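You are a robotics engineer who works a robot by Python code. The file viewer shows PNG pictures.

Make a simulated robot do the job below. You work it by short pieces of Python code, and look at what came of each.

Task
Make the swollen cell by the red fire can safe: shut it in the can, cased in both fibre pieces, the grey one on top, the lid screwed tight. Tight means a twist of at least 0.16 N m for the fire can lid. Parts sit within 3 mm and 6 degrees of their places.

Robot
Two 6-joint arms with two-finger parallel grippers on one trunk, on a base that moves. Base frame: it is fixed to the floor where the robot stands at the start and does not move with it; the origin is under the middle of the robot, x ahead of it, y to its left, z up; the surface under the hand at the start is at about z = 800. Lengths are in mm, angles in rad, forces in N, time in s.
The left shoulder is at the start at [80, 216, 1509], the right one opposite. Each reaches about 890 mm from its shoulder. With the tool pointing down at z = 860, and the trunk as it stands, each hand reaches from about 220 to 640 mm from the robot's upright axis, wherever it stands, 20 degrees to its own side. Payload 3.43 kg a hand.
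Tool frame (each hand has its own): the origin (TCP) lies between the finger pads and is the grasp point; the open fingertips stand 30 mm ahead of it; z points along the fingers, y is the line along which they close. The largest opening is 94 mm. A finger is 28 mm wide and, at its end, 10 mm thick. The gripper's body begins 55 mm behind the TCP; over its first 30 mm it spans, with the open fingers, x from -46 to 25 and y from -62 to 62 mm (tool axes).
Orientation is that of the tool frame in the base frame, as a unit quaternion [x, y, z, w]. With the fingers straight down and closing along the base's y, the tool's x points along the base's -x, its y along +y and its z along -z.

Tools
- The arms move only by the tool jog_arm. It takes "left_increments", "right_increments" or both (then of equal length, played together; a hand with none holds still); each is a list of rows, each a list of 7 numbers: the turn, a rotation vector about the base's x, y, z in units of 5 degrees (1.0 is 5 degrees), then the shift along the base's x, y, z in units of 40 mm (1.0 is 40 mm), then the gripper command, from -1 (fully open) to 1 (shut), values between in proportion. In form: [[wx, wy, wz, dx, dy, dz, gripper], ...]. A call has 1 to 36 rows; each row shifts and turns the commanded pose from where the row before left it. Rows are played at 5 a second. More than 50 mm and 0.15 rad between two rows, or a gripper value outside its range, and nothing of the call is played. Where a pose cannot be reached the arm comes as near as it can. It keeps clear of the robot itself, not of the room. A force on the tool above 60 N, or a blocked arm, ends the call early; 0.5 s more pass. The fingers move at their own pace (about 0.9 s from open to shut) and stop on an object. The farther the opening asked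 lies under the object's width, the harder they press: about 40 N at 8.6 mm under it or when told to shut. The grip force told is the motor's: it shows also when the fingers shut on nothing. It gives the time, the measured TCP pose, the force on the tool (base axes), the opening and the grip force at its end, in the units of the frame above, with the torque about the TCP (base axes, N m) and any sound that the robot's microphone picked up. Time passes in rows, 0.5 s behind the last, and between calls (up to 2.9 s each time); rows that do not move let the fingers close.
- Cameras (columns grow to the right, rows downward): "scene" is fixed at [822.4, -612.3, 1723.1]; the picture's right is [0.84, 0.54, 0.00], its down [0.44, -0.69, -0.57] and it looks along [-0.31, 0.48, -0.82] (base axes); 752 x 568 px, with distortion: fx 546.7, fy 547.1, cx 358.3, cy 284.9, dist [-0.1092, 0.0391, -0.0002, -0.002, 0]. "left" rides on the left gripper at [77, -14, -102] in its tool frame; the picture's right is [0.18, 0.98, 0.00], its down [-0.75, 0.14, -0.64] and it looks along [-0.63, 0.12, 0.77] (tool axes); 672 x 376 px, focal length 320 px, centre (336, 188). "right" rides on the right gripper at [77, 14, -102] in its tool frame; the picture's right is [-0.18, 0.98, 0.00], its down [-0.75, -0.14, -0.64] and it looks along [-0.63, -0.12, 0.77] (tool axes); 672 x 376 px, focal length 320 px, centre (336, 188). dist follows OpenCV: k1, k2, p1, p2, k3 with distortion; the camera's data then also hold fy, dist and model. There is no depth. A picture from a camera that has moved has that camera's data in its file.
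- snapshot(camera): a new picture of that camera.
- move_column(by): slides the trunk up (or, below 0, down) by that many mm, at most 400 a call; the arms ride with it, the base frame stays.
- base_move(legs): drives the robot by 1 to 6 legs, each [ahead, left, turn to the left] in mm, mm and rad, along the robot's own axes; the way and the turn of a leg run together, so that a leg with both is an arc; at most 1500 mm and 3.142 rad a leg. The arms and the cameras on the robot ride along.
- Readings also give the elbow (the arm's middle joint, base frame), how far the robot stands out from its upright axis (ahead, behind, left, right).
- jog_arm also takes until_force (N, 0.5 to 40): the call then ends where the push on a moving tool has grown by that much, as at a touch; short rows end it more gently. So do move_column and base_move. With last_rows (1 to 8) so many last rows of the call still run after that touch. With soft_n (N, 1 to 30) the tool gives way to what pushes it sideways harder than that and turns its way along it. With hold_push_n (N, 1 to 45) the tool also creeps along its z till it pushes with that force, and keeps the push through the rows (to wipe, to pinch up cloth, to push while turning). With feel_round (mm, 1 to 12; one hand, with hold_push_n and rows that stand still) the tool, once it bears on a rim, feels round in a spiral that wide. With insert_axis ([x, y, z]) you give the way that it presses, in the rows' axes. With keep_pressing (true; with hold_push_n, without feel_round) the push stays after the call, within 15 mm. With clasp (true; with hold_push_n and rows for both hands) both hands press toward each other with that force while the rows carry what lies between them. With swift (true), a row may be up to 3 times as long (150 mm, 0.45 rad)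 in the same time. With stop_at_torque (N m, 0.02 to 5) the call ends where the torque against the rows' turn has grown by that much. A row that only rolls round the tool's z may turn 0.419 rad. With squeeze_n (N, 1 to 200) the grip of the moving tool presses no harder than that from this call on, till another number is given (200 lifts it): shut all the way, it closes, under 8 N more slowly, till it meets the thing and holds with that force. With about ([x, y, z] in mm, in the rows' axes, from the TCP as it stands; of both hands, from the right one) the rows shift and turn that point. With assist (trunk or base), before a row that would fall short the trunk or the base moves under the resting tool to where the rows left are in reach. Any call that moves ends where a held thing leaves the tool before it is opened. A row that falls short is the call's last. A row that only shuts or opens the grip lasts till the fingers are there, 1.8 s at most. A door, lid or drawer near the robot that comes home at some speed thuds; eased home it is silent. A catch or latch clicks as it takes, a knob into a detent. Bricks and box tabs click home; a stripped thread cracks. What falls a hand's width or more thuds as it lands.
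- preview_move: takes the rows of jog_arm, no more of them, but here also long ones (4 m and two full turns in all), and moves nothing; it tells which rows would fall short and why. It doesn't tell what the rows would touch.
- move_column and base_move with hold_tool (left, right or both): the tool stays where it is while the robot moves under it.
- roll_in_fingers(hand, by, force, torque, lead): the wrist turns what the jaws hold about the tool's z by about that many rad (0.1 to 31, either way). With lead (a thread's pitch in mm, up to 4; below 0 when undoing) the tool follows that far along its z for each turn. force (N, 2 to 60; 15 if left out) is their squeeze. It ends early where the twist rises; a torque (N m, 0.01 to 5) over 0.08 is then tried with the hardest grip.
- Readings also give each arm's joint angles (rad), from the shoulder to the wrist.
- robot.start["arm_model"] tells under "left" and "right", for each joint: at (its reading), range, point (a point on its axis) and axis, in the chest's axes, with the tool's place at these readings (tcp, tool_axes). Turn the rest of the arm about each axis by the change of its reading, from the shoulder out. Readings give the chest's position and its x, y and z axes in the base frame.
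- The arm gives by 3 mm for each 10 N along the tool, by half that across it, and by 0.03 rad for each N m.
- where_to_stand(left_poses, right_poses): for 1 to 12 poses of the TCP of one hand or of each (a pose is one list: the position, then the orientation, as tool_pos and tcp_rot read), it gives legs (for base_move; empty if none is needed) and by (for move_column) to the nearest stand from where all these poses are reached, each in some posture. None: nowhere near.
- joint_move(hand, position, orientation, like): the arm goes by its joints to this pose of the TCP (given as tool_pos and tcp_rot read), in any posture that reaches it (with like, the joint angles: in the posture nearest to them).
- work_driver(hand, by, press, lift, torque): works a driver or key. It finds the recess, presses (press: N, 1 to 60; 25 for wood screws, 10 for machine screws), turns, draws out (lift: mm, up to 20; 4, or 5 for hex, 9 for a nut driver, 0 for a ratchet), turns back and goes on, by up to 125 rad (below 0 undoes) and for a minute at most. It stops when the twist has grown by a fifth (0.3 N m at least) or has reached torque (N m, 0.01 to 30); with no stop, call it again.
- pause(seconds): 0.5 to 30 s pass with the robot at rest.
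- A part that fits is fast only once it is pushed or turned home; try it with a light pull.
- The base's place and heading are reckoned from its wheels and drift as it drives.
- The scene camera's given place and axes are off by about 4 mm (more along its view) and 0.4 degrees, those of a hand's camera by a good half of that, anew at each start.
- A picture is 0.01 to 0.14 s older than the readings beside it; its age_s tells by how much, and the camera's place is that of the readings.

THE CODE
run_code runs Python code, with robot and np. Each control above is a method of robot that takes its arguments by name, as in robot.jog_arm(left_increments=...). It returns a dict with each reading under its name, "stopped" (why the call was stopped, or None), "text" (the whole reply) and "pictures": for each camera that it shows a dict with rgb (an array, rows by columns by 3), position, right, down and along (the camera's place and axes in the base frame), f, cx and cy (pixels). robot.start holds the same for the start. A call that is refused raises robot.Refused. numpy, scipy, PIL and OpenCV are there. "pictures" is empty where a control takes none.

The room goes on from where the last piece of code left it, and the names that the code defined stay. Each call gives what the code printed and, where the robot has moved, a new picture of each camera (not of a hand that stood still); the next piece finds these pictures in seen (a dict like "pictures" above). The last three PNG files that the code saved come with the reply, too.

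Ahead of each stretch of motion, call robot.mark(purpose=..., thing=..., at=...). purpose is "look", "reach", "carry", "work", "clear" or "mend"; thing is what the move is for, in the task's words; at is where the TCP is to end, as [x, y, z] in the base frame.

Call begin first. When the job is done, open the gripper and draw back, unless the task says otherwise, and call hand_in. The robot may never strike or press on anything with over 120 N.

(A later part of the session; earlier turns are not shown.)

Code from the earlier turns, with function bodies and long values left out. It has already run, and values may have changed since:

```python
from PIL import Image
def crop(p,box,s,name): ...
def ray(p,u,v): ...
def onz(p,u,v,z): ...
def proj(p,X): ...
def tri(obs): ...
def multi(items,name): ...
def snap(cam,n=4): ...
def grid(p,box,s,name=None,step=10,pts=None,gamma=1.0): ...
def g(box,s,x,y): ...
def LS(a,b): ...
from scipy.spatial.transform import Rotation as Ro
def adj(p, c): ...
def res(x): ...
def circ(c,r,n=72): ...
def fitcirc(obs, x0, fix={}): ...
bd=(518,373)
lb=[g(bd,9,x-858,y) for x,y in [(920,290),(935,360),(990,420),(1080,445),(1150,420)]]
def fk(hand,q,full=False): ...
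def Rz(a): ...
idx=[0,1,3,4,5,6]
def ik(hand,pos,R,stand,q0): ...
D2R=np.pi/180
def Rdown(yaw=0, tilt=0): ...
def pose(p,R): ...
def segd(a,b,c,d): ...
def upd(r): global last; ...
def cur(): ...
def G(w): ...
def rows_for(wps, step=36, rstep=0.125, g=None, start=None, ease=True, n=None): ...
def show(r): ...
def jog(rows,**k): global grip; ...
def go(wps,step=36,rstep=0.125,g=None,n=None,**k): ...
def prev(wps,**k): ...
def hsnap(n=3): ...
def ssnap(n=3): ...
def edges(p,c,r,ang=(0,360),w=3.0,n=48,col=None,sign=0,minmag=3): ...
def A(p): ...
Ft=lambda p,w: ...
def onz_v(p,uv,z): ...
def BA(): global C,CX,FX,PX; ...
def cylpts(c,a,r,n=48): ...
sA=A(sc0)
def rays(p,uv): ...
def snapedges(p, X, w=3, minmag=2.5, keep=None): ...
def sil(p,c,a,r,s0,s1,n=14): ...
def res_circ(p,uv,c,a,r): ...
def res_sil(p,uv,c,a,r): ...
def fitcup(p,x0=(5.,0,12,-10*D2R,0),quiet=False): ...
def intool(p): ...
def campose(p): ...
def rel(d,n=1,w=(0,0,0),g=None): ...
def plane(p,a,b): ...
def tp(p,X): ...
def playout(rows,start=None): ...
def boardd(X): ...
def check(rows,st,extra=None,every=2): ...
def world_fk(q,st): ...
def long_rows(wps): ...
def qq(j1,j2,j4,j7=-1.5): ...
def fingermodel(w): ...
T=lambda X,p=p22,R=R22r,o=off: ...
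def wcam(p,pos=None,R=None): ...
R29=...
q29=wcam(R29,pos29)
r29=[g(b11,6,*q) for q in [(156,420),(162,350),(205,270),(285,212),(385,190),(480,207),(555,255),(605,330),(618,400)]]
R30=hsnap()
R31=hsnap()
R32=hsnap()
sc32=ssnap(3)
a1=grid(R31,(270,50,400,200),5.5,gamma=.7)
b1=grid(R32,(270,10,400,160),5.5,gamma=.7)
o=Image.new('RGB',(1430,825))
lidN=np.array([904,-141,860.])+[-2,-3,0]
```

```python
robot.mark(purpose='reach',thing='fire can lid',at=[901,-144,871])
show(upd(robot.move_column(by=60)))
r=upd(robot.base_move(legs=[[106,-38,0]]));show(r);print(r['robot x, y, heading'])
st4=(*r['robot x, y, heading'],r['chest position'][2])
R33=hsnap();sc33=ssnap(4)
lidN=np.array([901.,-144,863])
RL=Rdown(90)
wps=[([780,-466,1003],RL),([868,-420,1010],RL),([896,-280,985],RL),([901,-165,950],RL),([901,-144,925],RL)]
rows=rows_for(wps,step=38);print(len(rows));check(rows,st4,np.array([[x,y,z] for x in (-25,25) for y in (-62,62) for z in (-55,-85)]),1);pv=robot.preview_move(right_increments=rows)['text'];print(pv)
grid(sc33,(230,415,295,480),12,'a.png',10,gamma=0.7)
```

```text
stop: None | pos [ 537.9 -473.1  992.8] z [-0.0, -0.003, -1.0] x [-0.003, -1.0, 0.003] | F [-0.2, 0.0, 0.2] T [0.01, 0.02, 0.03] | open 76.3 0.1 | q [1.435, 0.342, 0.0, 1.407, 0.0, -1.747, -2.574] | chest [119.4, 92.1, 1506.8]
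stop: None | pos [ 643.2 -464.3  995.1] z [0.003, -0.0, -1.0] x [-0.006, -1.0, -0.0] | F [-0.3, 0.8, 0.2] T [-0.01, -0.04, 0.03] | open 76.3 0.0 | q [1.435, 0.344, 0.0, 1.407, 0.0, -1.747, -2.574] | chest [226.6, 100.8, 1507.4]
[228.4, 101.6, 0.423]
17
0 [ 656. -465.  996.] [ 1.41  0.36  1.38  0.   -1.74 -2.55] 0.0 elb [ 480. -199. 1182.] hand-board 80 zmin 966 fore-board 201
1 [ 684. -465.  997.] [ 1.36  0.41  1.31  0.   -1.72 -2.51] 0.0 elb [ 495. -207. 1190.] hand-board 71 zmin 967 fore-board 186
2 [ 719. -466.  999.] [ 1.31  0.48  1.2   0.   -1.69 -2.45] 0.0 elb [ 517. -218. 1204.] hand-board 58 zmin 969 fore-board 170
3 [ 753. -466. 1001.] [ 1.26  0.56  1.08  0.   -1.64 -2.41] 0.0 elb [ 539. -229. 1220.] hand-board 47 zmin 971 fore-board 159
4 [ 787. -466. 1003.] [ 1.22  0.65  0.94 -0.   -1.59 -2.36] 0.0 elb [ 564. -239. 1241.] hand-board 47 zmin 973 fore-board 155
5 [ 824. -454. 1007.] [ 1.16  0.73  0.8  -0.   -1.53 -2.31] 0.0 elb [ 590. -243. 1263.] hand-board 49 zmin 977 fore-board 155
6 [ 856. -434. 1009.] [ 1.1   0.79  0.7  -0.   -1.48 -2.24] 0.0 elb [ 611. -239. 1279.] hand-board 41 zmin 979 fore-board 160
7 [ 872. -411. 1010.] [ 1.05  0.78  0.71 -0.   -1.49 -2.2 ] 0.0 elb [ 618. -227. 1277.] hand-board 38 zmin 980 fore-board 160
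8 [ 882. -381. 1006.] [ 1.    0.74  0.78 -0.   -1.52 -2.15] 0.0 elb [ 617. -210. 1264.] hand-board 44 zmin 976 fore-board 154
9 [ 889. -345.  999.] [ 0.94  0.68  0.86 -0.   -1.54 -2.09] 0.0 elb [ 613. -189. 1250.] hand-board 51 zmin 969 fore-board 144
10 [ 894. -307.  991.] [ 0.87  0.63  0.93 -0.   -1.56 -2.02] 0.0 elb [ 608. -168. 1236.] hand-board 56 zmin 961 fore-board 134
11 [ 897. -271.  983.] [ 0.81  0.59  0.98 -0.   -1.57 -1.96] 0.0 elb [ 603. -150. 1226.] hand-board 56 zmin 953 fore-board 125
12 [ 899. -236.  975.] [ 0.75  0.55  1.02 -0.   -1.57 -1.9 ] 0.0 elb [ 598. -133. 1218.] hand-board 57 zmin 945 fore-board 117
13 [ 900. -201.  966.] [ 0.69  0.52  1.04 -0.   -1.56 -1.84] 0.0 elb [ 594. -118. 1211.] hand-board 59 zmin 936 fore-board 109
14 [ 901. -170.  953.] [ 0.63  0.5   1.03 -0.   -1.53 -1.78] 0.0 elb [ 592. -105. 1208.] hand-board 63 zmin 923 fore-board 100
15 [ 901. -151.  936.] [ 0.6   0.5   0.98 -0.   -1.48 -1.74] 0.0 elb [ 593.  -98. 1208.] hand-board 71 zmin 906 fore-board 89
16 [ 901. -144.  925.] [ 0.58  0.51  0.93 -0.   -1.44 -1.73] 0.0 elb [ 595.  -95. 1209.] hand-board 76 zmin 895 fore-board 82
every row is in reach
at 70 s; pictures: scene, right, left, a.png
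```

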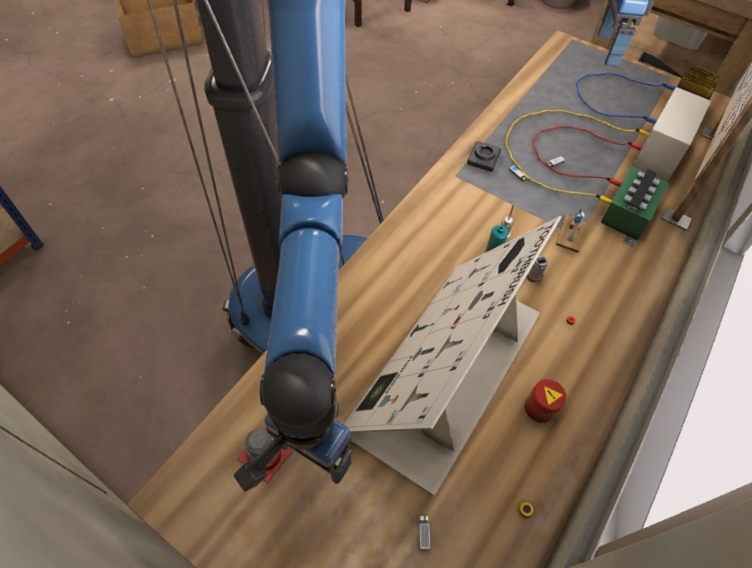

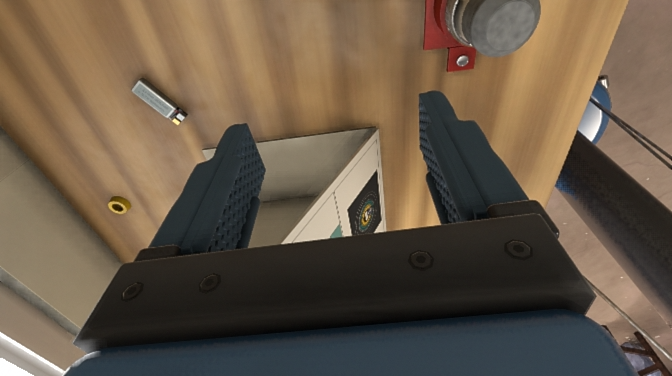

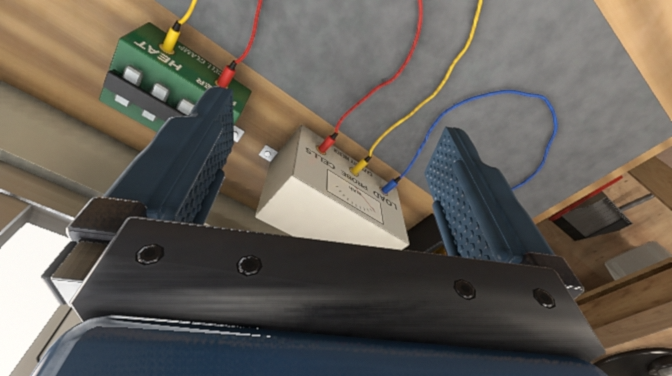

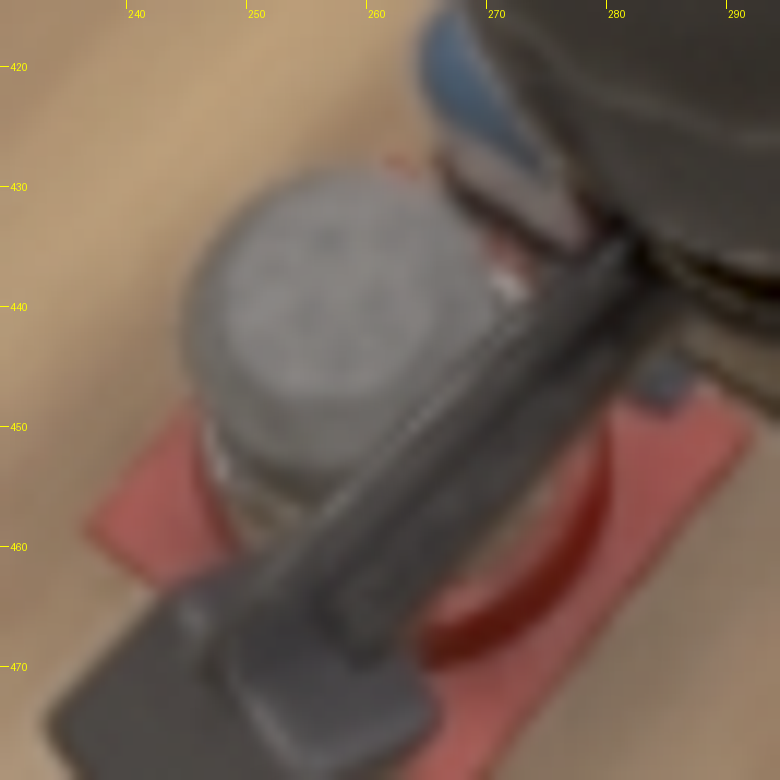

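```python
q33=wcam(R33)
o1=onz(q33,461.7,61,PX['screw1'][2])-PX['screw1'];o2=onz(q33,377.5,128,PX['board'][2])-PX['board'];o3=onz(q33,119,205.5,805)-onz(sA,526.2,508.7,805)
print(o1,o2,o3)
dr=o3
lidN=np.array([903.4,-141,863])+[dr[0],dr[1],0]
wps=[([785,-478,1005],RL),([874,-430,1014],RL),([897,-280,988],RL),([lidN[0],lidN[1]-20,950],RL),([lidN[0],lidN[1],922],RL)]
rows=rows_for(wps,step=38);pv=robot.preview_move(right_increments=rows)['text'];print(lidN,pv)
if pv.startswith('every') and np.abs(dr).max()<15:
    robot.mark(purpose='reach',thing='fire can lid',at=[float(lidN[0]),float(lidN[1]),871.])
    jog(rows)
    R34=hsnap();sc34=ssnap(4)
    grid(R34,(260,20,420,190),6,'a.png',10,gamma=0.8)
    grid(sc34,(380,200,700,480),4,'b.png',20,gamma=0.8)
```

```text
[-5.81 -1.93  0.  ] [-5.09 -3.61  0.  ] [-4.73 -5.32  0.  ]
[ 898.67 -146.32  863.  ] every row is in reach
stop: None | pos [ 901.3 -145.9  921.7] z [-0.004, 0.001, -1.0] x [0.006, -1.0, -0.001] | F [-0.1, 0.0, 0.4] T [0.0, -0.04, -0.01] | open 76.3 0.2 | q [0.592, 0.508, 0.0, 0.916, -0.002, -1.428, -1.738] | chest [229.8, 101.5, 1507.6]
   ["right joints allow a turn about the tool's z of: [4.712, -1.222]"]
at 74 s; pictures: scene, right, left, a.png, b.png
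```

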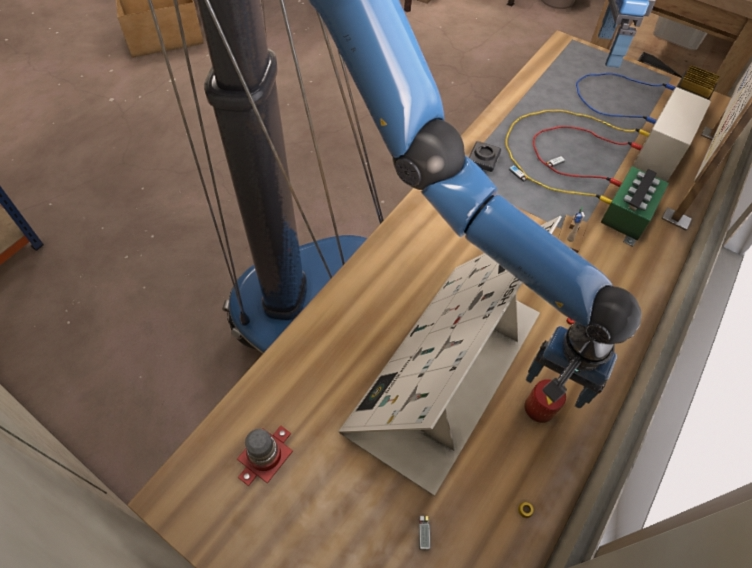

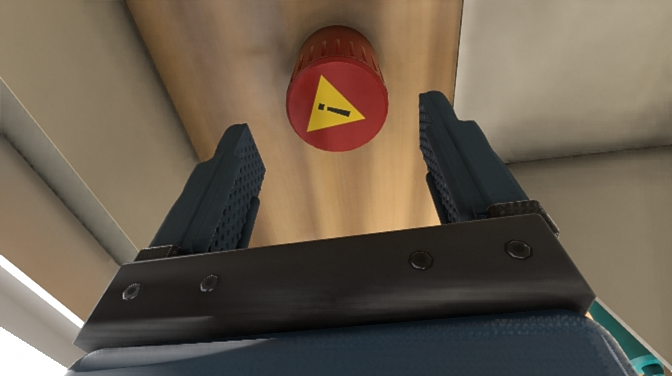

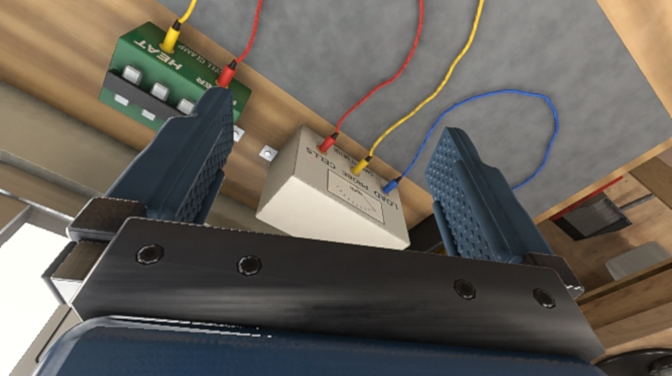

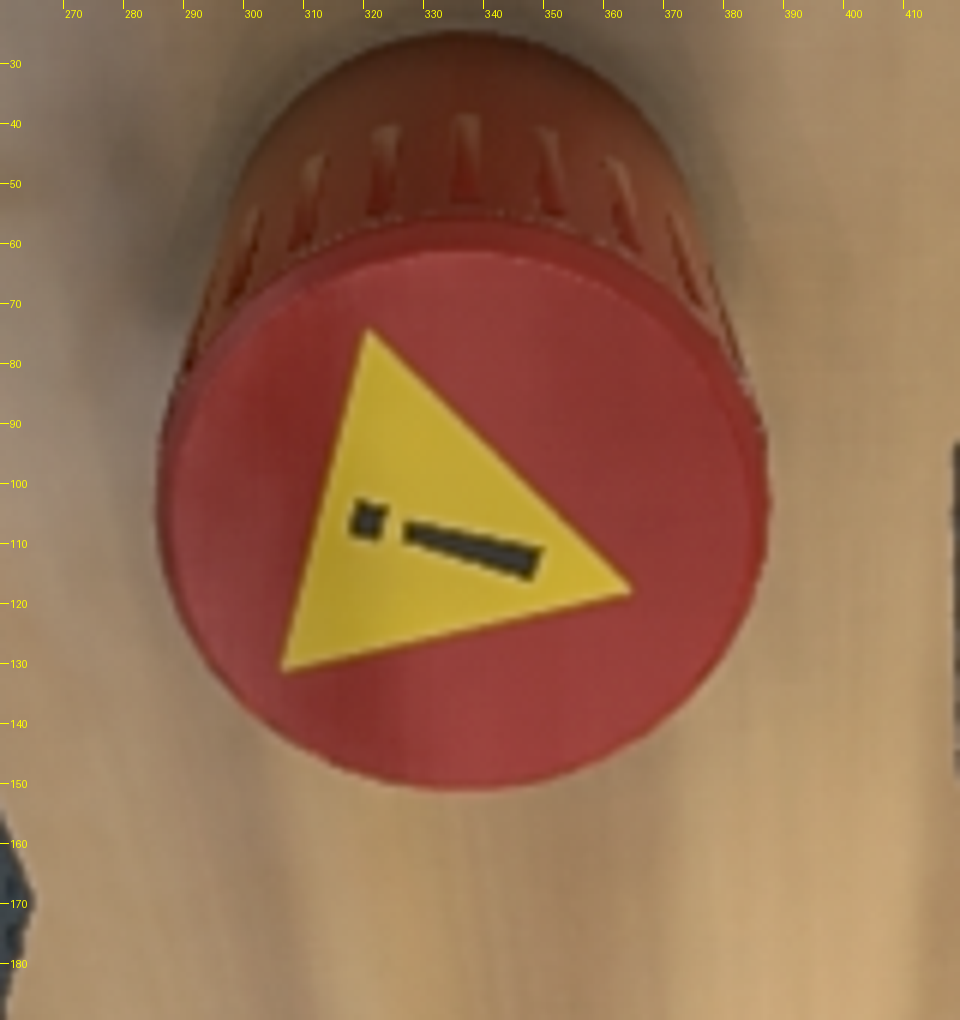

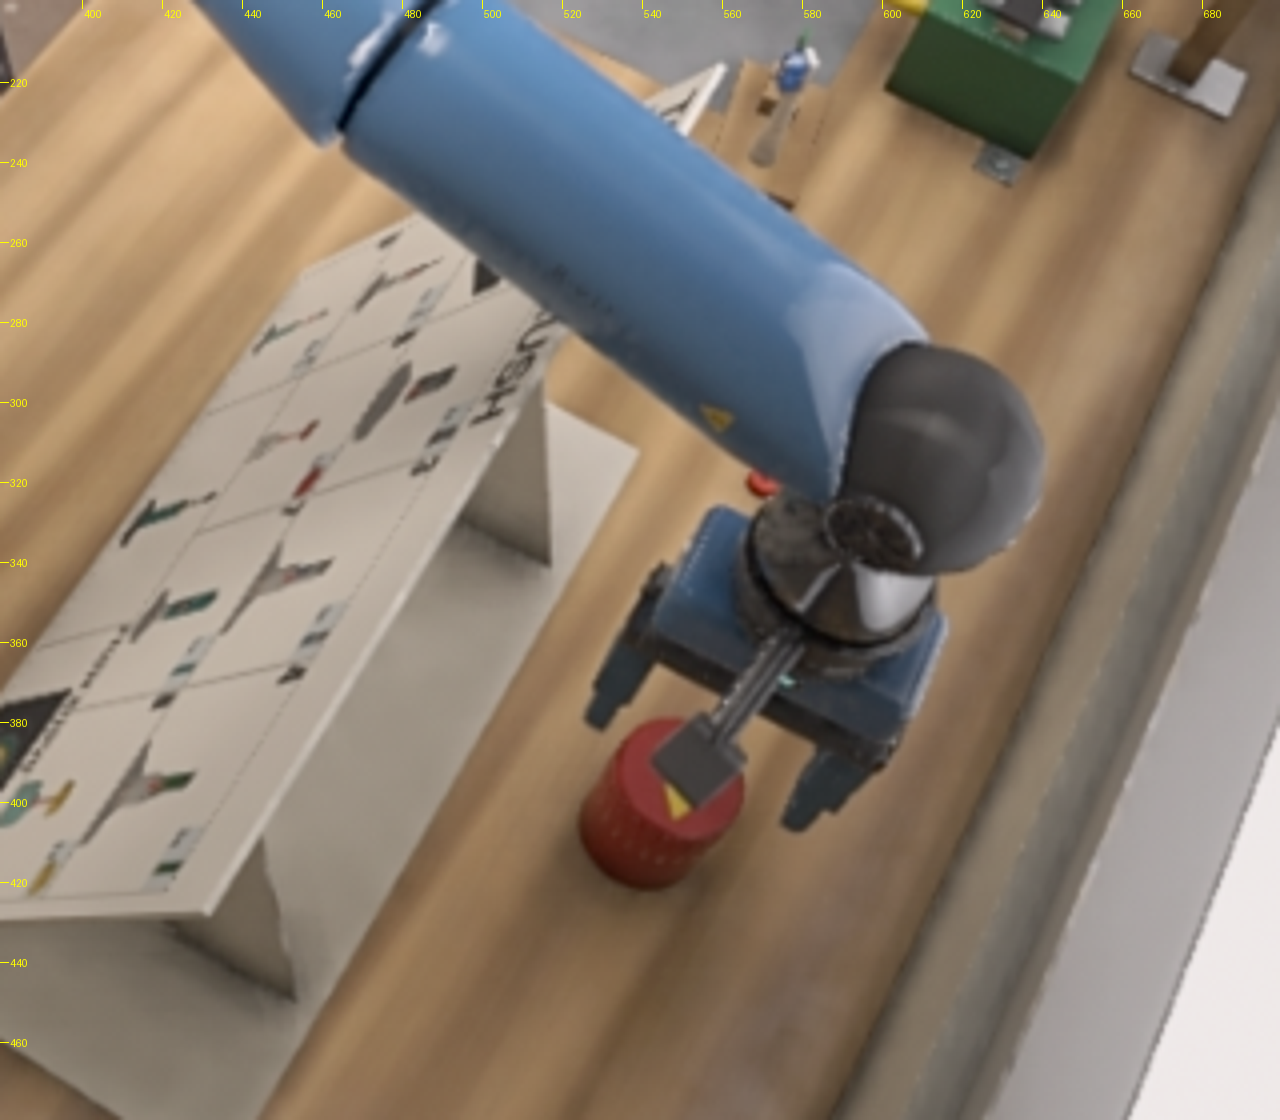

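```python
pos34=(campose(R34)[0]+R34['tcp'])/2;q34=wcam(R34,pos34);b12=(260,20);print(pos34)
lbot=[g(b12,6,*q) for q in [(240,200),(285,115),(370,50),(465,30),(560,50),(645,115),(690,200)]]
xb,e=fitcirc([(q34,lbot)],[899,-146,799,27],{2:799});print('bottom',xb,e)
ltop=[g(b12,6,*q) for q in [(465,250),(560,265),(640,308),(700,372),(370,265),(290,308),(465,792),(370,777),(560,777),(290,738),(640,738)]]
print('top',fitcirc([(q34,ltop)],[899,-146,863,25],{0:xb[0],1:xb[1]}))
lsh=[g(b12,6,*q) for q in [(157,510),(165,430),(465,214),(365,232),(565,232),(770,510),(762,430),(175,610),(752,610)]]
print('shoulder',fitcirc([(q34,lsh)],[899,-146,860,27],{0:xb[0],1:xb[1]}),fitcirc([(q34,lsh)],[899,-146,860,27],{3:27}))
print('tri',tri([(q34,*g(b12,6,281,673)),(dict(sA,position=sA['position']+[-4.7,-5.3,0]),*g(bd,9,1262-858,193))]))
```

```text
[ 900.83 -146.26  921.51]
bottom [ 899.87 -145.97  799.     27.14] 0.013286278231335361
top (array([ 899.87, -145.97,  865.67,   25.9 ]), 0.2289471243876965)
shoulder (array([ 899.87, -145.97,  862.66,   27.83]), 0.28177181046923083) (array([ 899.78, -148.34,  867.5 ,   27.  ]), 0.1250529279494339)
tri (array([ 915.38, -147.03,  884.18]), [0.25, 0.25])
at 74 s; pictures: none, as the robot has not moved
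```

```python
d=np.array([899.9,-146.1,871])-pos34
robot.mark(purpose='reach',thing='fire can lid',at=[899.9,-146.1,871])
rows=rel([d[0]*.5,d[1]*.5,-9],1)+rel([d[0]*.5,d[1]*.5,-15],1)+rel([0,0,-14],1)+rel([0,0,-8],1)+rel([0,0,d[2]+46],1)
pv=robot.preview_move(right_increments=rows)['text'];print(pv)
if pv.startswith('every'):
    jog(rows)
    R35=hsnap();sc35=ssnap(3)
    qt=intool(R35)
    X=circ([0,0,8.5],27.7,90)
    e=snapedges(qt,X,w=5,keep=X[:,0]<14)
    print(len(e),fitcirc([(qt,e)],[0,0,8.5,27.7],{2:8.5}),campose(R35)[0])
    grid(R35,(250,40,420,220),5.5,'a.png',10,gamma=0.8,pts=[(e,(0,255,0))])
```

```text
every row is in reach
stop: None | pos [ 900.6 -146.6  871. ] z [-0.004, 0.001, -1.0] x [0.006, -1.0, -0.001] | F [0.9, -0.8, -0.4] T [-0.02, -0.01, 0.01] | open 76.3 0.1 | q [0.592, 0.606, 0.0, 0.574, 0.0, -1.183, -1.74] | chest [229.8, 101.5, 1507.6]
   ["right joints allow a turn about the tool's z of: [4.712, -1.222]"]
61 (array([ 0.33, -0.55,  8.5 , 27.95]), 0.33261937230767114) [ 899.98 -146.11  870.7 ]
at 76 s; pictures: scene, right, a.png
```

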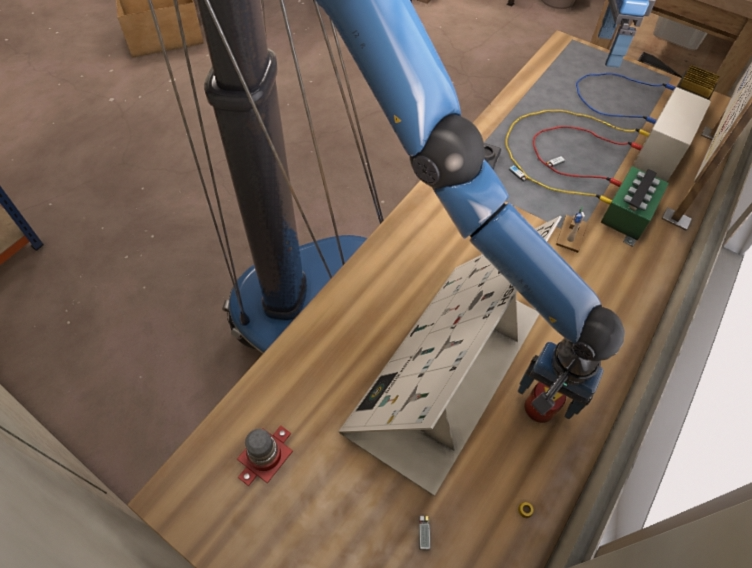

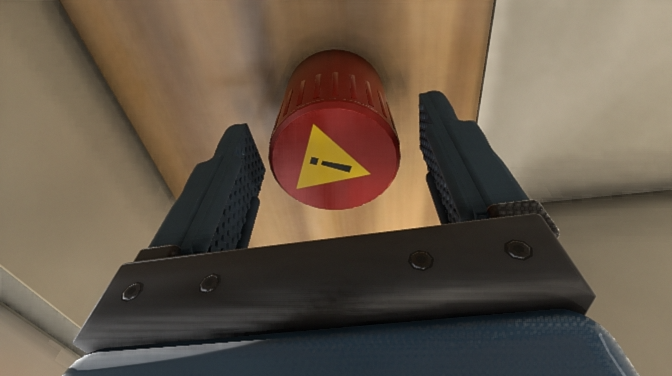

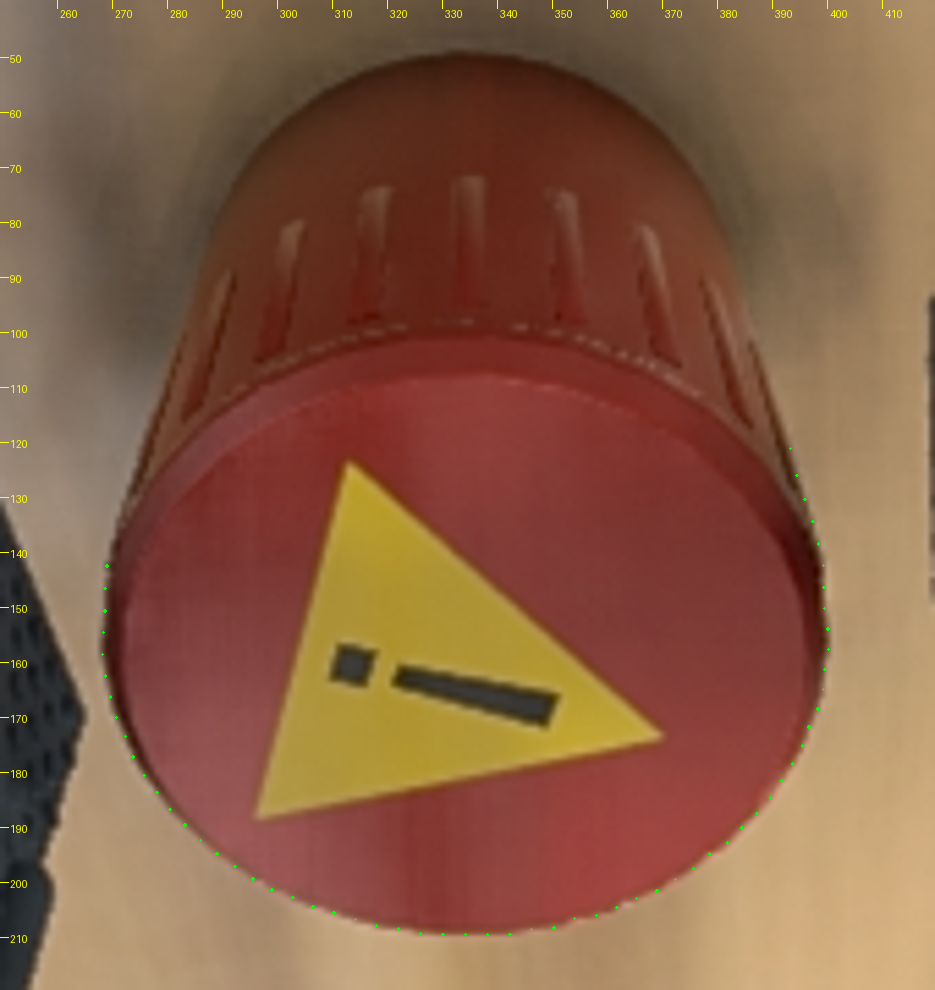

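```python
jog(rel([0,0,0],3,g=1.0),squeeze_n=42)
R36=hsnap()
robot.mark(purpose='carry',thing='fire can lid',at=[535,-472,964])
jog(rel([0,0,5],1)+rel([0,-2,30],2))
R37=hsnap()
qt=intool(R37)
Xb=circ([0,0,72],27.1,90);eb=snapedges(qt,Xb,w=3,keep=Xb[:,0]>8)
Xt=circ([0,0,8.5],27.9,90);et=snapedges(qt,Xt,w=3,keep=Xt[:,0]<-14)
print(len(eb),fitcirc([(qt,eb)],[0,0,72,27.1],{2:72}),fitcirc([(qt,eb)],[0,0,72,27.1],{2:72,3:27.14}),len(et),fitcirc([(qt,et)],[0,0,8.5,27.9],{2:8.5,3:27.9}))
a1=grid(R36,(255,40,415,220),4.5,gamma=.8);b1=grid(R37,(255,40,415,220),4.5,gamma=.8)
o=Image.new('RGB',(1440,810));o.paste(a1,(0,0));o.paste(b1,(720,0));o.save('a.png')
q33=wcam(R33);cc=np.array([535.3,-471.6,874])
X=circ(cc,20.8,90);e=snapedges(q33,X,w=4,keep=(X[:,0]<cc[0]+8));print('cap in R33',len(e),fitcirc([(q33,e)],[*cc,20.8],{2:874}))
```

```text
stop: None | pos [ 900.2 -146.3  870.6] z [-0.006, 0.003, -1.0] x [0.006, -1.0, -0.003] | F [-0.6, -0.5, -0.3] T [0.04, 0.0, -0.03] | open 55.4 39.6 | q [0.592, 0.607, 0.0, 0.572, -0.002, -1.183, -1.738] | chest [230.0, 101.4, 1507.6]
   ["right joints allow a turn about the tool's z of: [4.712, -1.222]"]
stop: None | pos [ 899.9 -149.4  907. ] z [-0.006, 0.003, -1.0] x [0.006, -1.0, -0.003] | F [-0.2, -0.3, -2.5] T [-0.01, 0.01, 0.02] | open 55.4 39.6 | q [0.597, 0.527, 0.0, 0.834, -0.002, -1.368, -1.744] | chest [229.8, 101.5, 1507.6]
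   ["right joints allow a turn about the tool's z of: [4.712, -1.222]"]
33 (array([-0.49, -0.57, 72.  , 28.15]), 0.08026245816390169) (array([ 0.71, -0.39, 72.  , 27.14]), 0.23899102010765277) 29 (array([ 0.33, -0.31,  8.5 , 27.9 ]), 0.14968254506354142)
cap in R33 33 (array([ 533.54, -472.3 ,  874.  ,   20.82]), 0.11292708145144963)
at 79 s; pictures: scene, right, a.png
```

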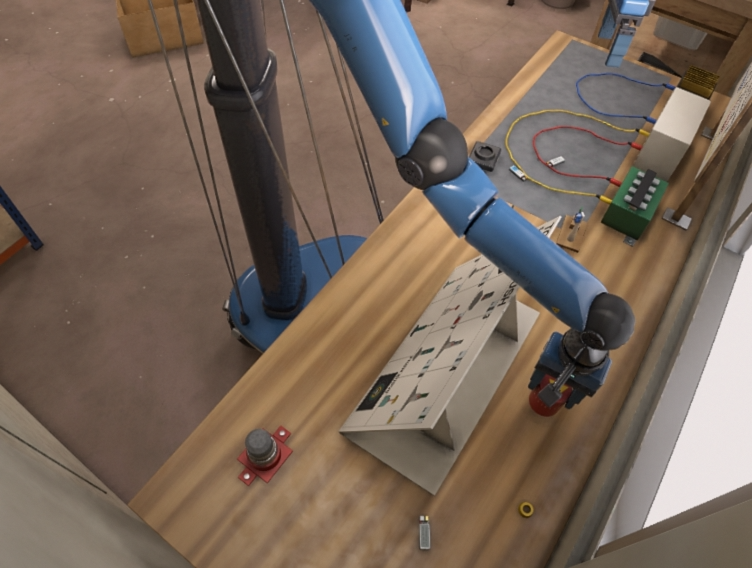

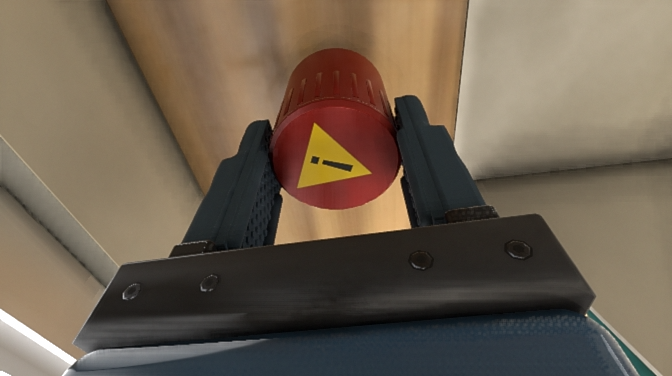

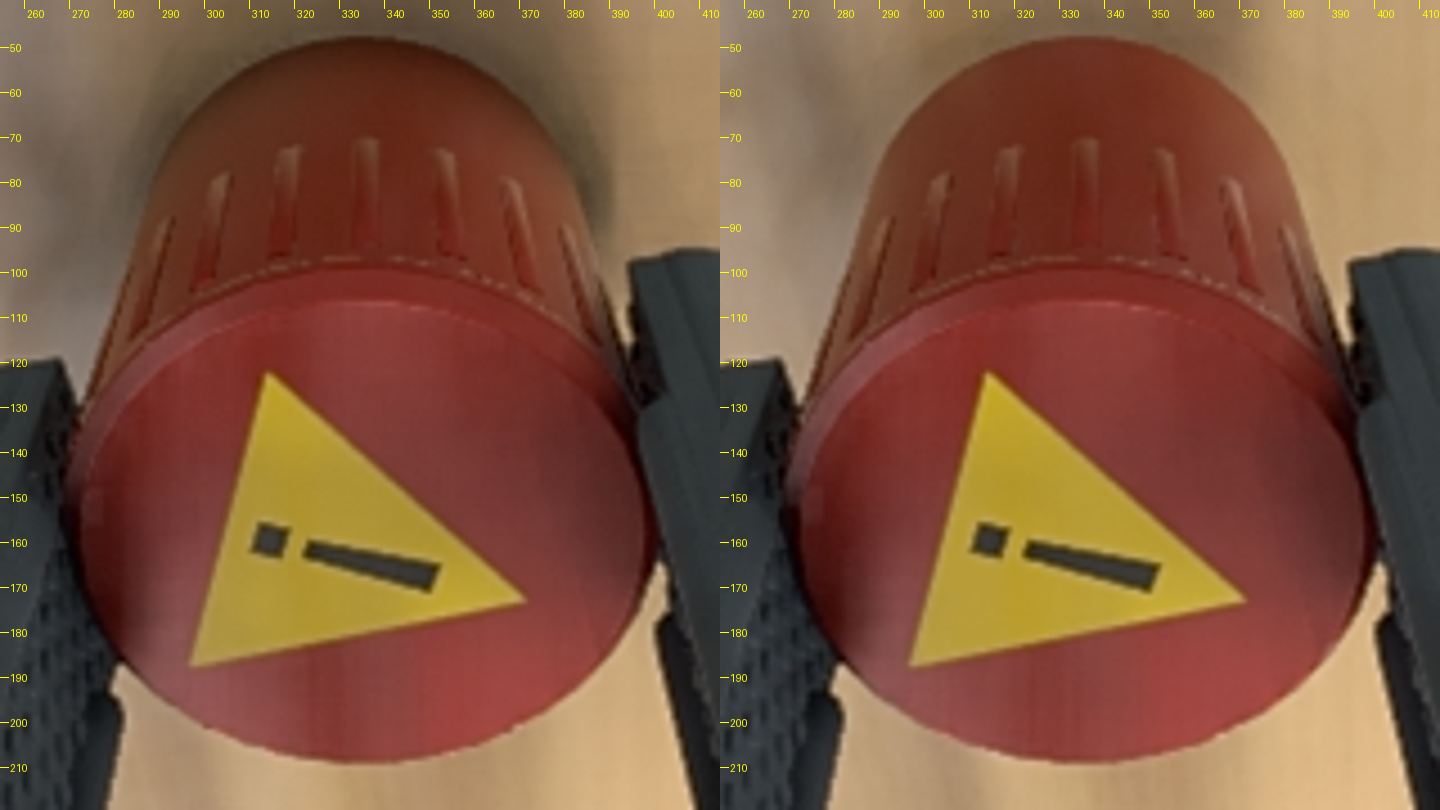

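```python
RS=Rdown(93)
pre=np.array([534.6,-472.0,962])
wps=[([900,-185,955],RL),([897,-290,990],RL),([874,-430,1014],RL),([780,-480,1005],RL),([600,-476,985],Rdown(92)),([542,-472.5,974],RS),(pre,RS)]
rows=rows_for(wps,step=35);print(len(rows));check(rows,st4,np.array([[x,y,72] for x in (-28,28) for y in (-28,28)]),3);pv=robot.preview_move(right_increments=rows)['text'];print(pv)
if pv.startswith('every'):
    robot.mark(purpose='carry',thing='fire can lid',at=[534.6,-472,910])
    jog(rows)
    R38=hsnap();sc38=ssnap(5)
    grid(R38,(260,0,410,110),8,'a.png',10,gamma=0.7)
    grid(sc38,(215,395,305,495),9,'b.png',10,gamma=0.7)
```

```text
22
0 [ 900. -155.  918.] [ 0.6   0.52  0.88  0.   -1.41 -1.76] 0.0 elb [ 599. -101. 1212.] hand-board 82 zmin 846 fore-board 79
3 [ 899. -223.  972.] [ 0.73  0.54  1.03 -0.   -1.57 -1.88] 0.0 elb [ 597. -127. 1215.] hand-board 70 zmin 900 fore-board 115
6 [ 895. -324.  998.] [ 0.9   0.66  0.89 -0.   -1.55 -2.05] 0.0 elb [ 613. -178. 1245.] hand-board 68 zmin 926 fore-board 142
9 [ 877. -423. 1014.] [ 1.06  0.85  0.6  -0.   -1.45 -2.21] 0.0 elb [ 627. -238. 1295.] hand-board 58 zmin 942 fore-board 170
12 [ 796. -478. 1007.] [ 1.22  0.71  0.83 -0.   -1.54 -2.37] 0.0 elb [ 575. -252. 1258.] hand-board 60 zmin 935 fore-board 162
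15 [ 698. -479.  997.] [ 1.36  0.48  1.21 -0.   -1.69 -2.52] 0.0 elb [ 508. -222. 1202.] hand-board 79 zmin 925 fore-board 183
18 [ 597. -476.  985.] [ 1.53  0.3   1.44 -0.   -1.74 -2.71] 0.0 elb [ 454. -190. 1173.] hand-board 93 zmin 913 fore-board 239
21 [ 535. -472.  962.] [ 1.65  0.22  1.48 -0.   -1.7  -2.85] 0.0 elb [ 428. -171. 1162.] hand-board 121 zmin 890 fore-board 276
every row is in reach
stop: None | pos [ 535.8 -469.5  961.2] z [0.003, -0.008, -1.0] x [0.045, -0.999, 0.009] | F [-0.6, -0.3, -2.7] T [0.03, -0.01, 0.04] | open 55.4 40.4 | q [1.662, 0.209, 0.0, 1.496, 0.002, -1.696, -2.85] | chest [230.1, 101.0, 1507.6]
   ["right joints allow a turn about the tool's z of: [5.76, 0.0]"]
at 83 s; pictures: scene, right, a.png, b.png
```

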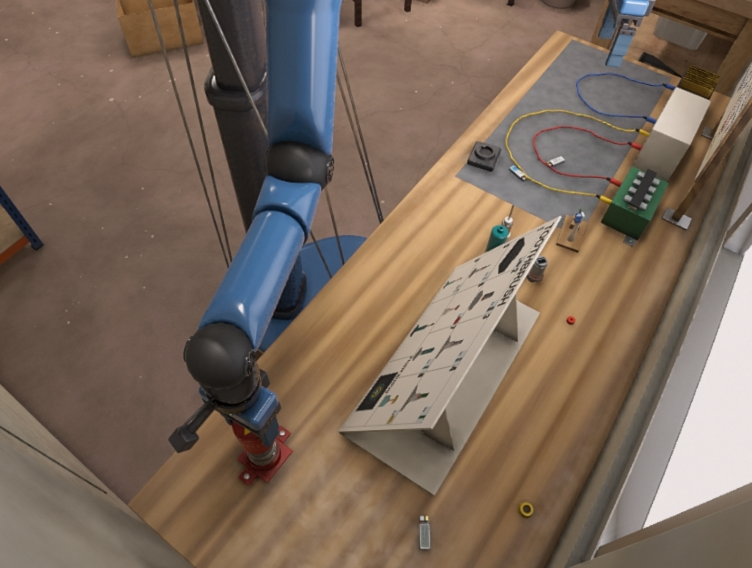

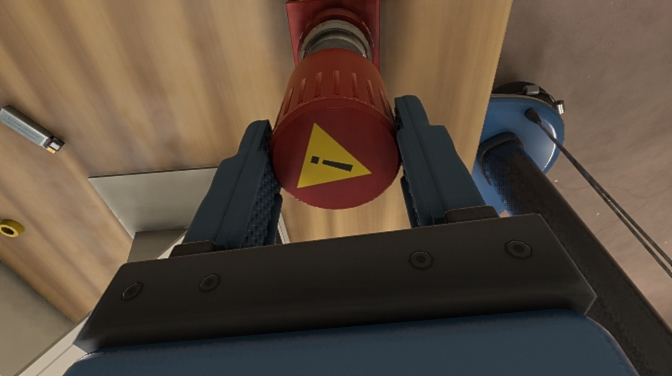

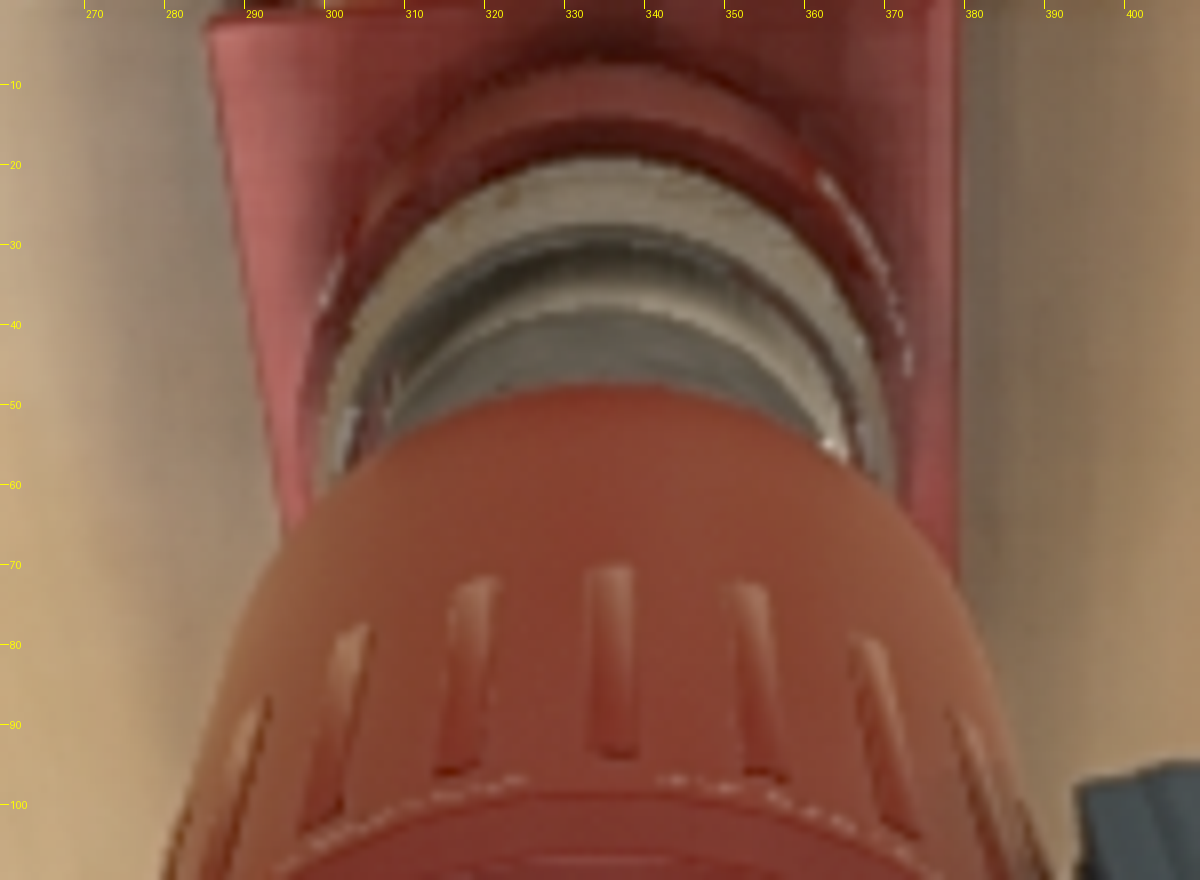

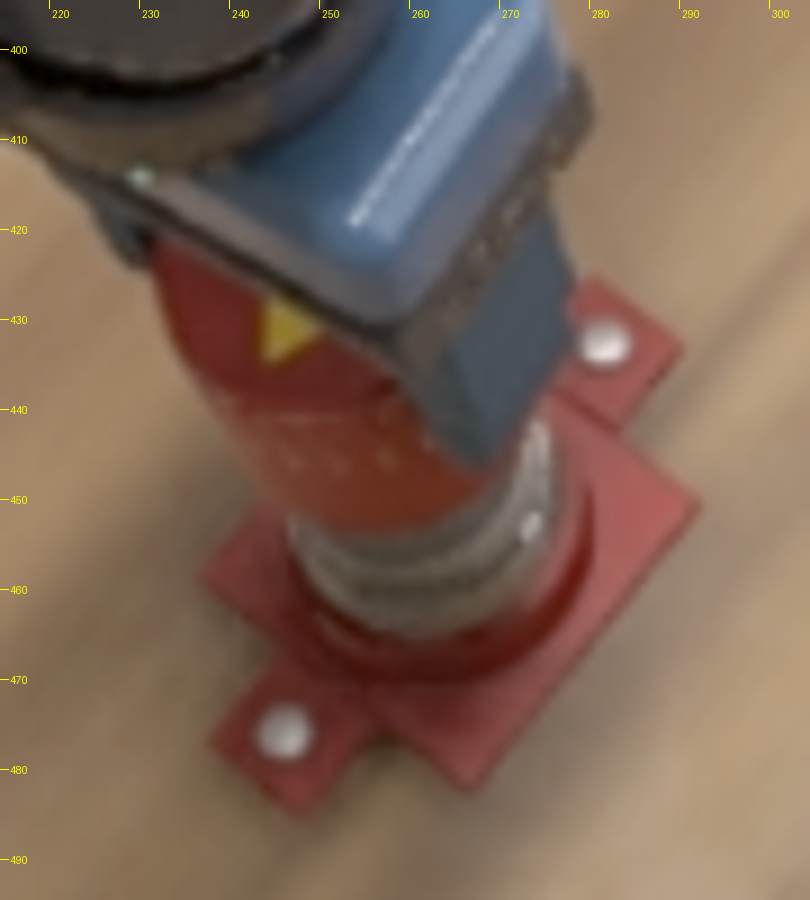

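```python
pos38=(campose(R38)[0]+R38['tcp'])/2;R38r=Ro.from_matrix([campose(R38)[1],R38['R']]).mean().as_matrix();q38=wcam(R38,pos38,R38r);print(pos38,R38r[:,2].round(4).tolist())
def arc(q,c,r,w=2,half=70):
    X=circ(c,r,120);dv=(q['position']-np.array(c))[:2];dv/=np.linalg.norm(dv)
    return snapedges(q,X,w=w,keep=((X[:,:2]-np.array(c)[:2])@dv>r*np.cos(half*D2R)))
# thread foot: its height and radius from the three views of the last stand
obs=[]
for p in (R29,R30,R32):
    q=wcam(p);c=[536.6,-473.6,829]
    e=arc(q,c,24.6,w=4);x,er=fitcirc([(q,e)],[*c,24.6],{2:829});e=arc(q,x[:3],x[3],w=1.5);x,er=fitcirc([(q,e)],[*c,24.6],{2:829});print('foot',len(e),x,er,fitcirc([(q,e)],[*c,24.6],{2:829,3:24.7})[0])
b13=(260,0)
tf=[g(b13,8,*q) for q in [(322,420),(352,335),(420,243),(510,178),(605,155),(700,175),(790,238),(855,325),(888,420)]]
x,er=fitcirc([(q38,tf)],[535,-472,829,24.6],{2:829});e=arc(q38,x[:3],x[3],w=1.5);print('now',fitcirc([(q38,e)],x,{2:829}),fitcirc([(q38,e)],x,{2:829,3:24.7}))
ri=[g(b13,8,*q) for q in [(352,440),(385,365),(440,300),(520,254),(605,241),(690,257),(770,303),(830,375),(858,440)]]
print('rim',fitcirc([(q38,ri)],[535,-472,842.5,22.3],{2:842.5,3:22.3}),fitcirc([(q29,r29)],[535,-472,842.5,22.3],{2:842.5,3:22.3}))
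print('lid mouth',pos38+R38r@np.array([-0.2,-0.4,72]))
```

```text
[ 535.05 -469.86  960.92] [0.003, -0.008, -1.0]
foot 47 [ 536.12 -474.52  829.     24.43] 0.12534749758866037 [ 536.19 -474.21  829.     24.7 ]
foot 34 [ 537.78 -474.09  829.     24.45] 0.11117186442987455 [ 537.75 -473.8   829.     24.7 ]
foot 43 [ 537.82 -475.21  829.     24.26] 0.10901691834684818 [ 537.88 -474.68  829.     24.7 ]
now (array([ 535.78, -474.2 ,  829.  ,   24.66]), 0.11444903929733656) (array([ 535.78, -474.15,  829.  ,   24.7 ]), 0.11497830145514039)
rim (array([ 535.83, -473.46,  842.5 ,   22.3 ]), 0.07601035220940436) (array([ 536.28, -473.44,  842.5 ,   22.3 ]), 0.11148080124589131)
lid mouth [ 535.65 -470.21  888.93]
at 83 s; pictures: none, as the robot has not moved
```

```python
robot.mark(purpose='carry',thing='fire can lid',at=[535.4,-473.8,912])
rows=rel([0.35,-3.9,-4],1,w=(0.008,0.003,0))+rel([0,0,-4],1)+rel([0,0,-33],7)
jog(rows,until_force=3.5)
R39=hsnap();sc39=ssnap(4)
pos39=(campose(R39)[0]+R39['tcp'])/2;R39r=Ro.from_matrix([campose(R39)[1],R39['R']]).mean().as_matrix();q39=wcam(R39,pos39,R39r);print(pos39,R39r[:,2].round(4).tolist())
e=arc(q39,[535.8,-474.1,829],24.6,w=3,half=60);print('neck foot',len(e),fitcirc([(q39,e)],[535.8,-474,829,24.6],{2:829,3:24.6}))
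print('lid mouth',pos39+R39r@np.array([-0.2,-0.4,72]))
grid(R39,(260,0,410,110),8,'a.png',10,gamma=0.7,pts=[(e,(0,255,0))])
grid(sc39,(215,395,305,495),9,'b.png',10,gamma=0.7)
```

```text
stop: None | pos [ 535.6 -474.8  920. ] z [-0.003, -0.0, -1.0] x [0.045, -0.999, -0.0] | F [1.2, -0.2, -2.6] T [0.0, 0.02, 0.02] | open 55.4 40.5 | q [1.662, 0.234, 0.0, 1.332, 0.0, -1.566, -2.85] | chest [229.8, 101.0, 1507.6]
   ["right joints allow a turn about the tool's z of: [5.76, 0.0]"]
[ 535.12 -474.27  919.93] [-0.0029, -0.0001, -1.0]
neck foot 39 (array([ 535.35, -474.15,  829.  ,   24.6 ]), 0.41339940093396543)
lid mouth [ 535.31 -474.06  847.93]
at 86 s; pictures: scene, right, a.png, b.png
```

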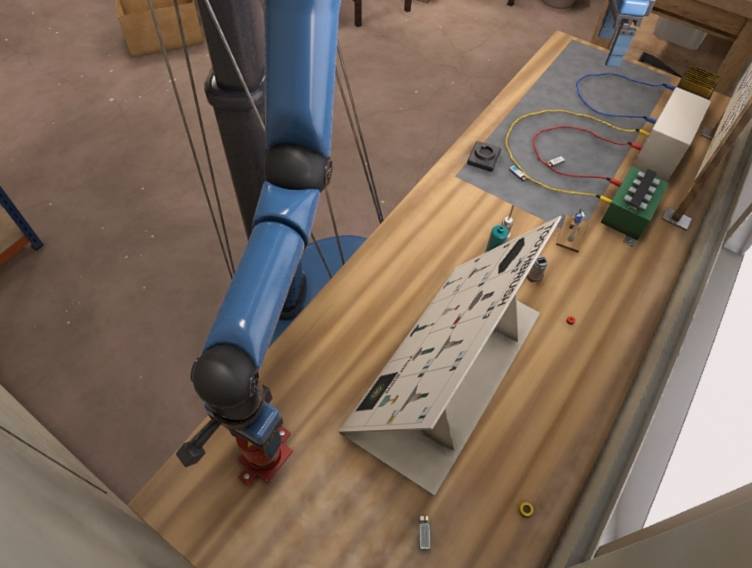

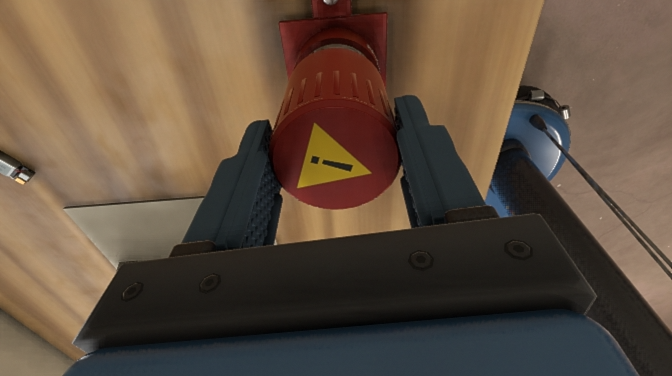

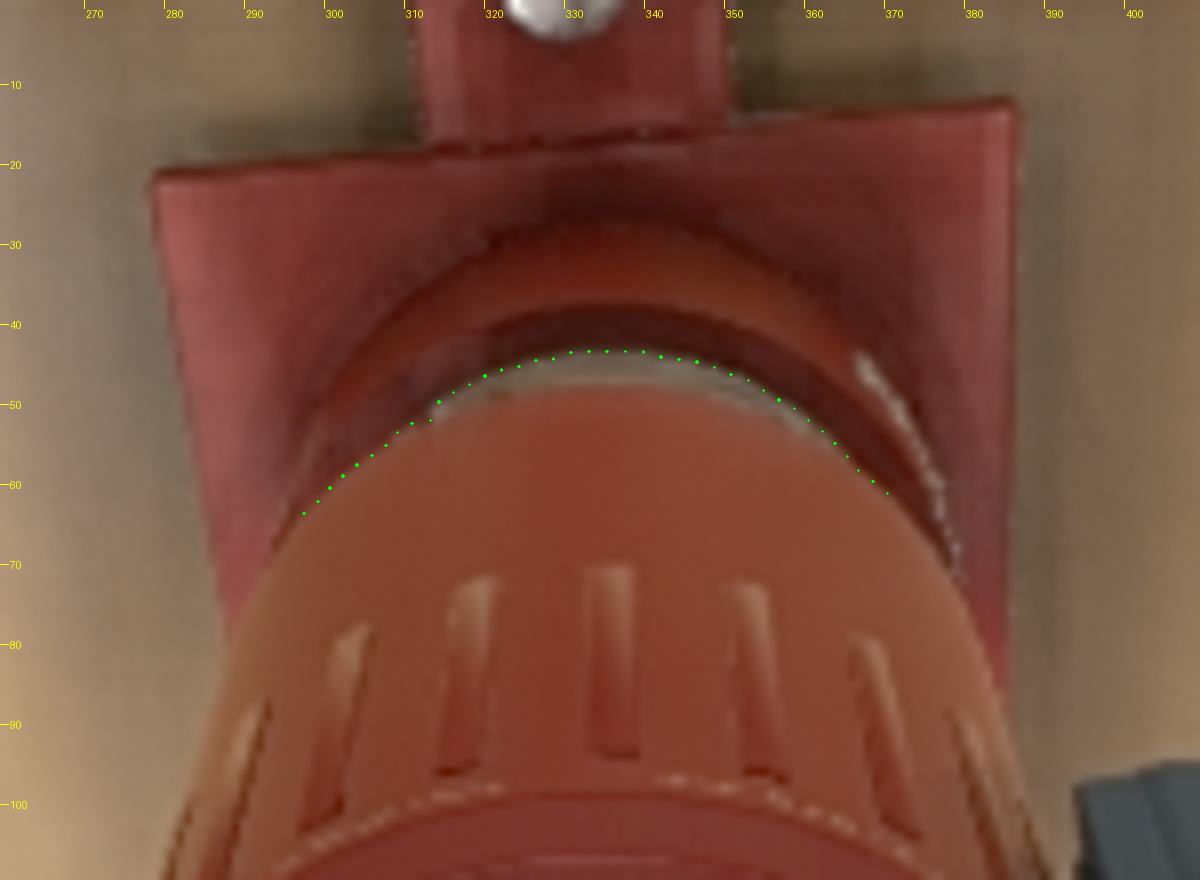

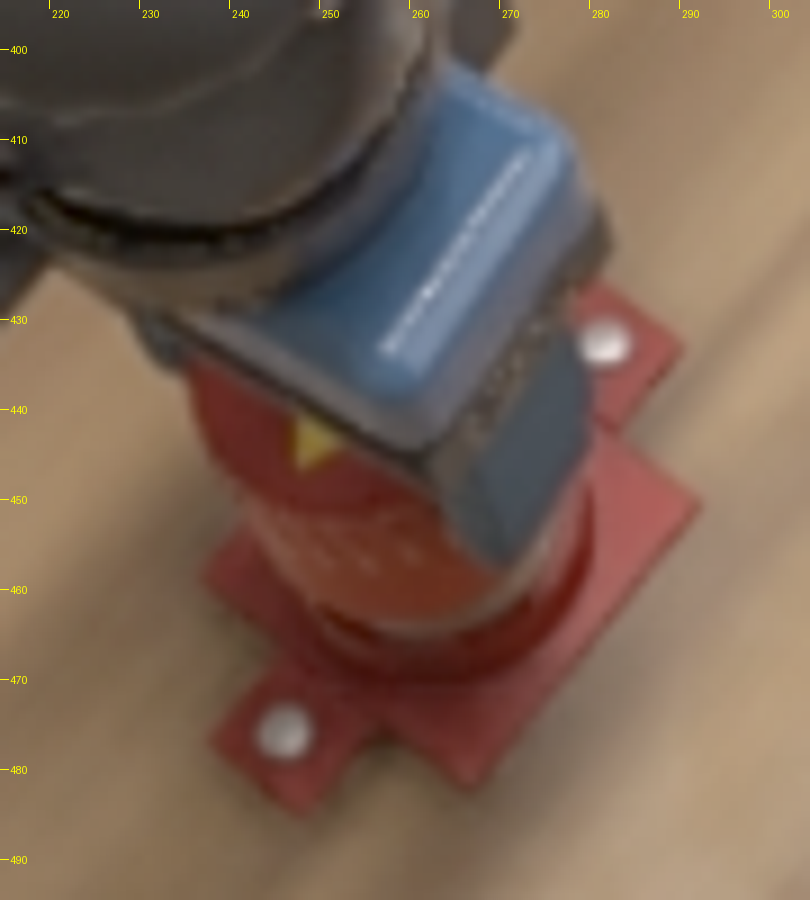

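```python
jog(rel([0.1,0.1,-6],2)+rel([0,0,-16],8),until_force=6)
R40=hsnap();sc40=ssnap(4)
print(campose(R40)[0])
grid(R40,(250,0,420,220),4.5,'a.png',10,gamma=0.7)
grid(sc40,(215,395,305,495),9,'b.png',10,gamma=0.7)
```

```text
stop: stopped in row 9 (right hand): the force on the tool changed by as much as was asked; the commanded pose now lies on the row's line, as far along as the tool got | pos [ 536.7 -474.4  905.7] z [-0.001, 0.001, -1.0] x [0.045, -0.999, -0.001] | F [1.6, 3.0, -2.3] T [0.04, 0.04, 0.01] | open 55.4 39.9 | q [1.662, 0.241, 0.0, 1.278, 0.0, -1.52, -2.85] | chest [230.1, 102.2, 1508.1]
   ["right joints allow a turn about the tool's z of: [5.76, 0.0]", "stopped in row 9 (right hand): the force on the tool changed by as much as was asked; the commanded pose now lies on the row's line, as far along as the tool got"]
[ 535.77 -471.33  905.38]
at 88 s; pictures: scene, right, a.png, b.png
```

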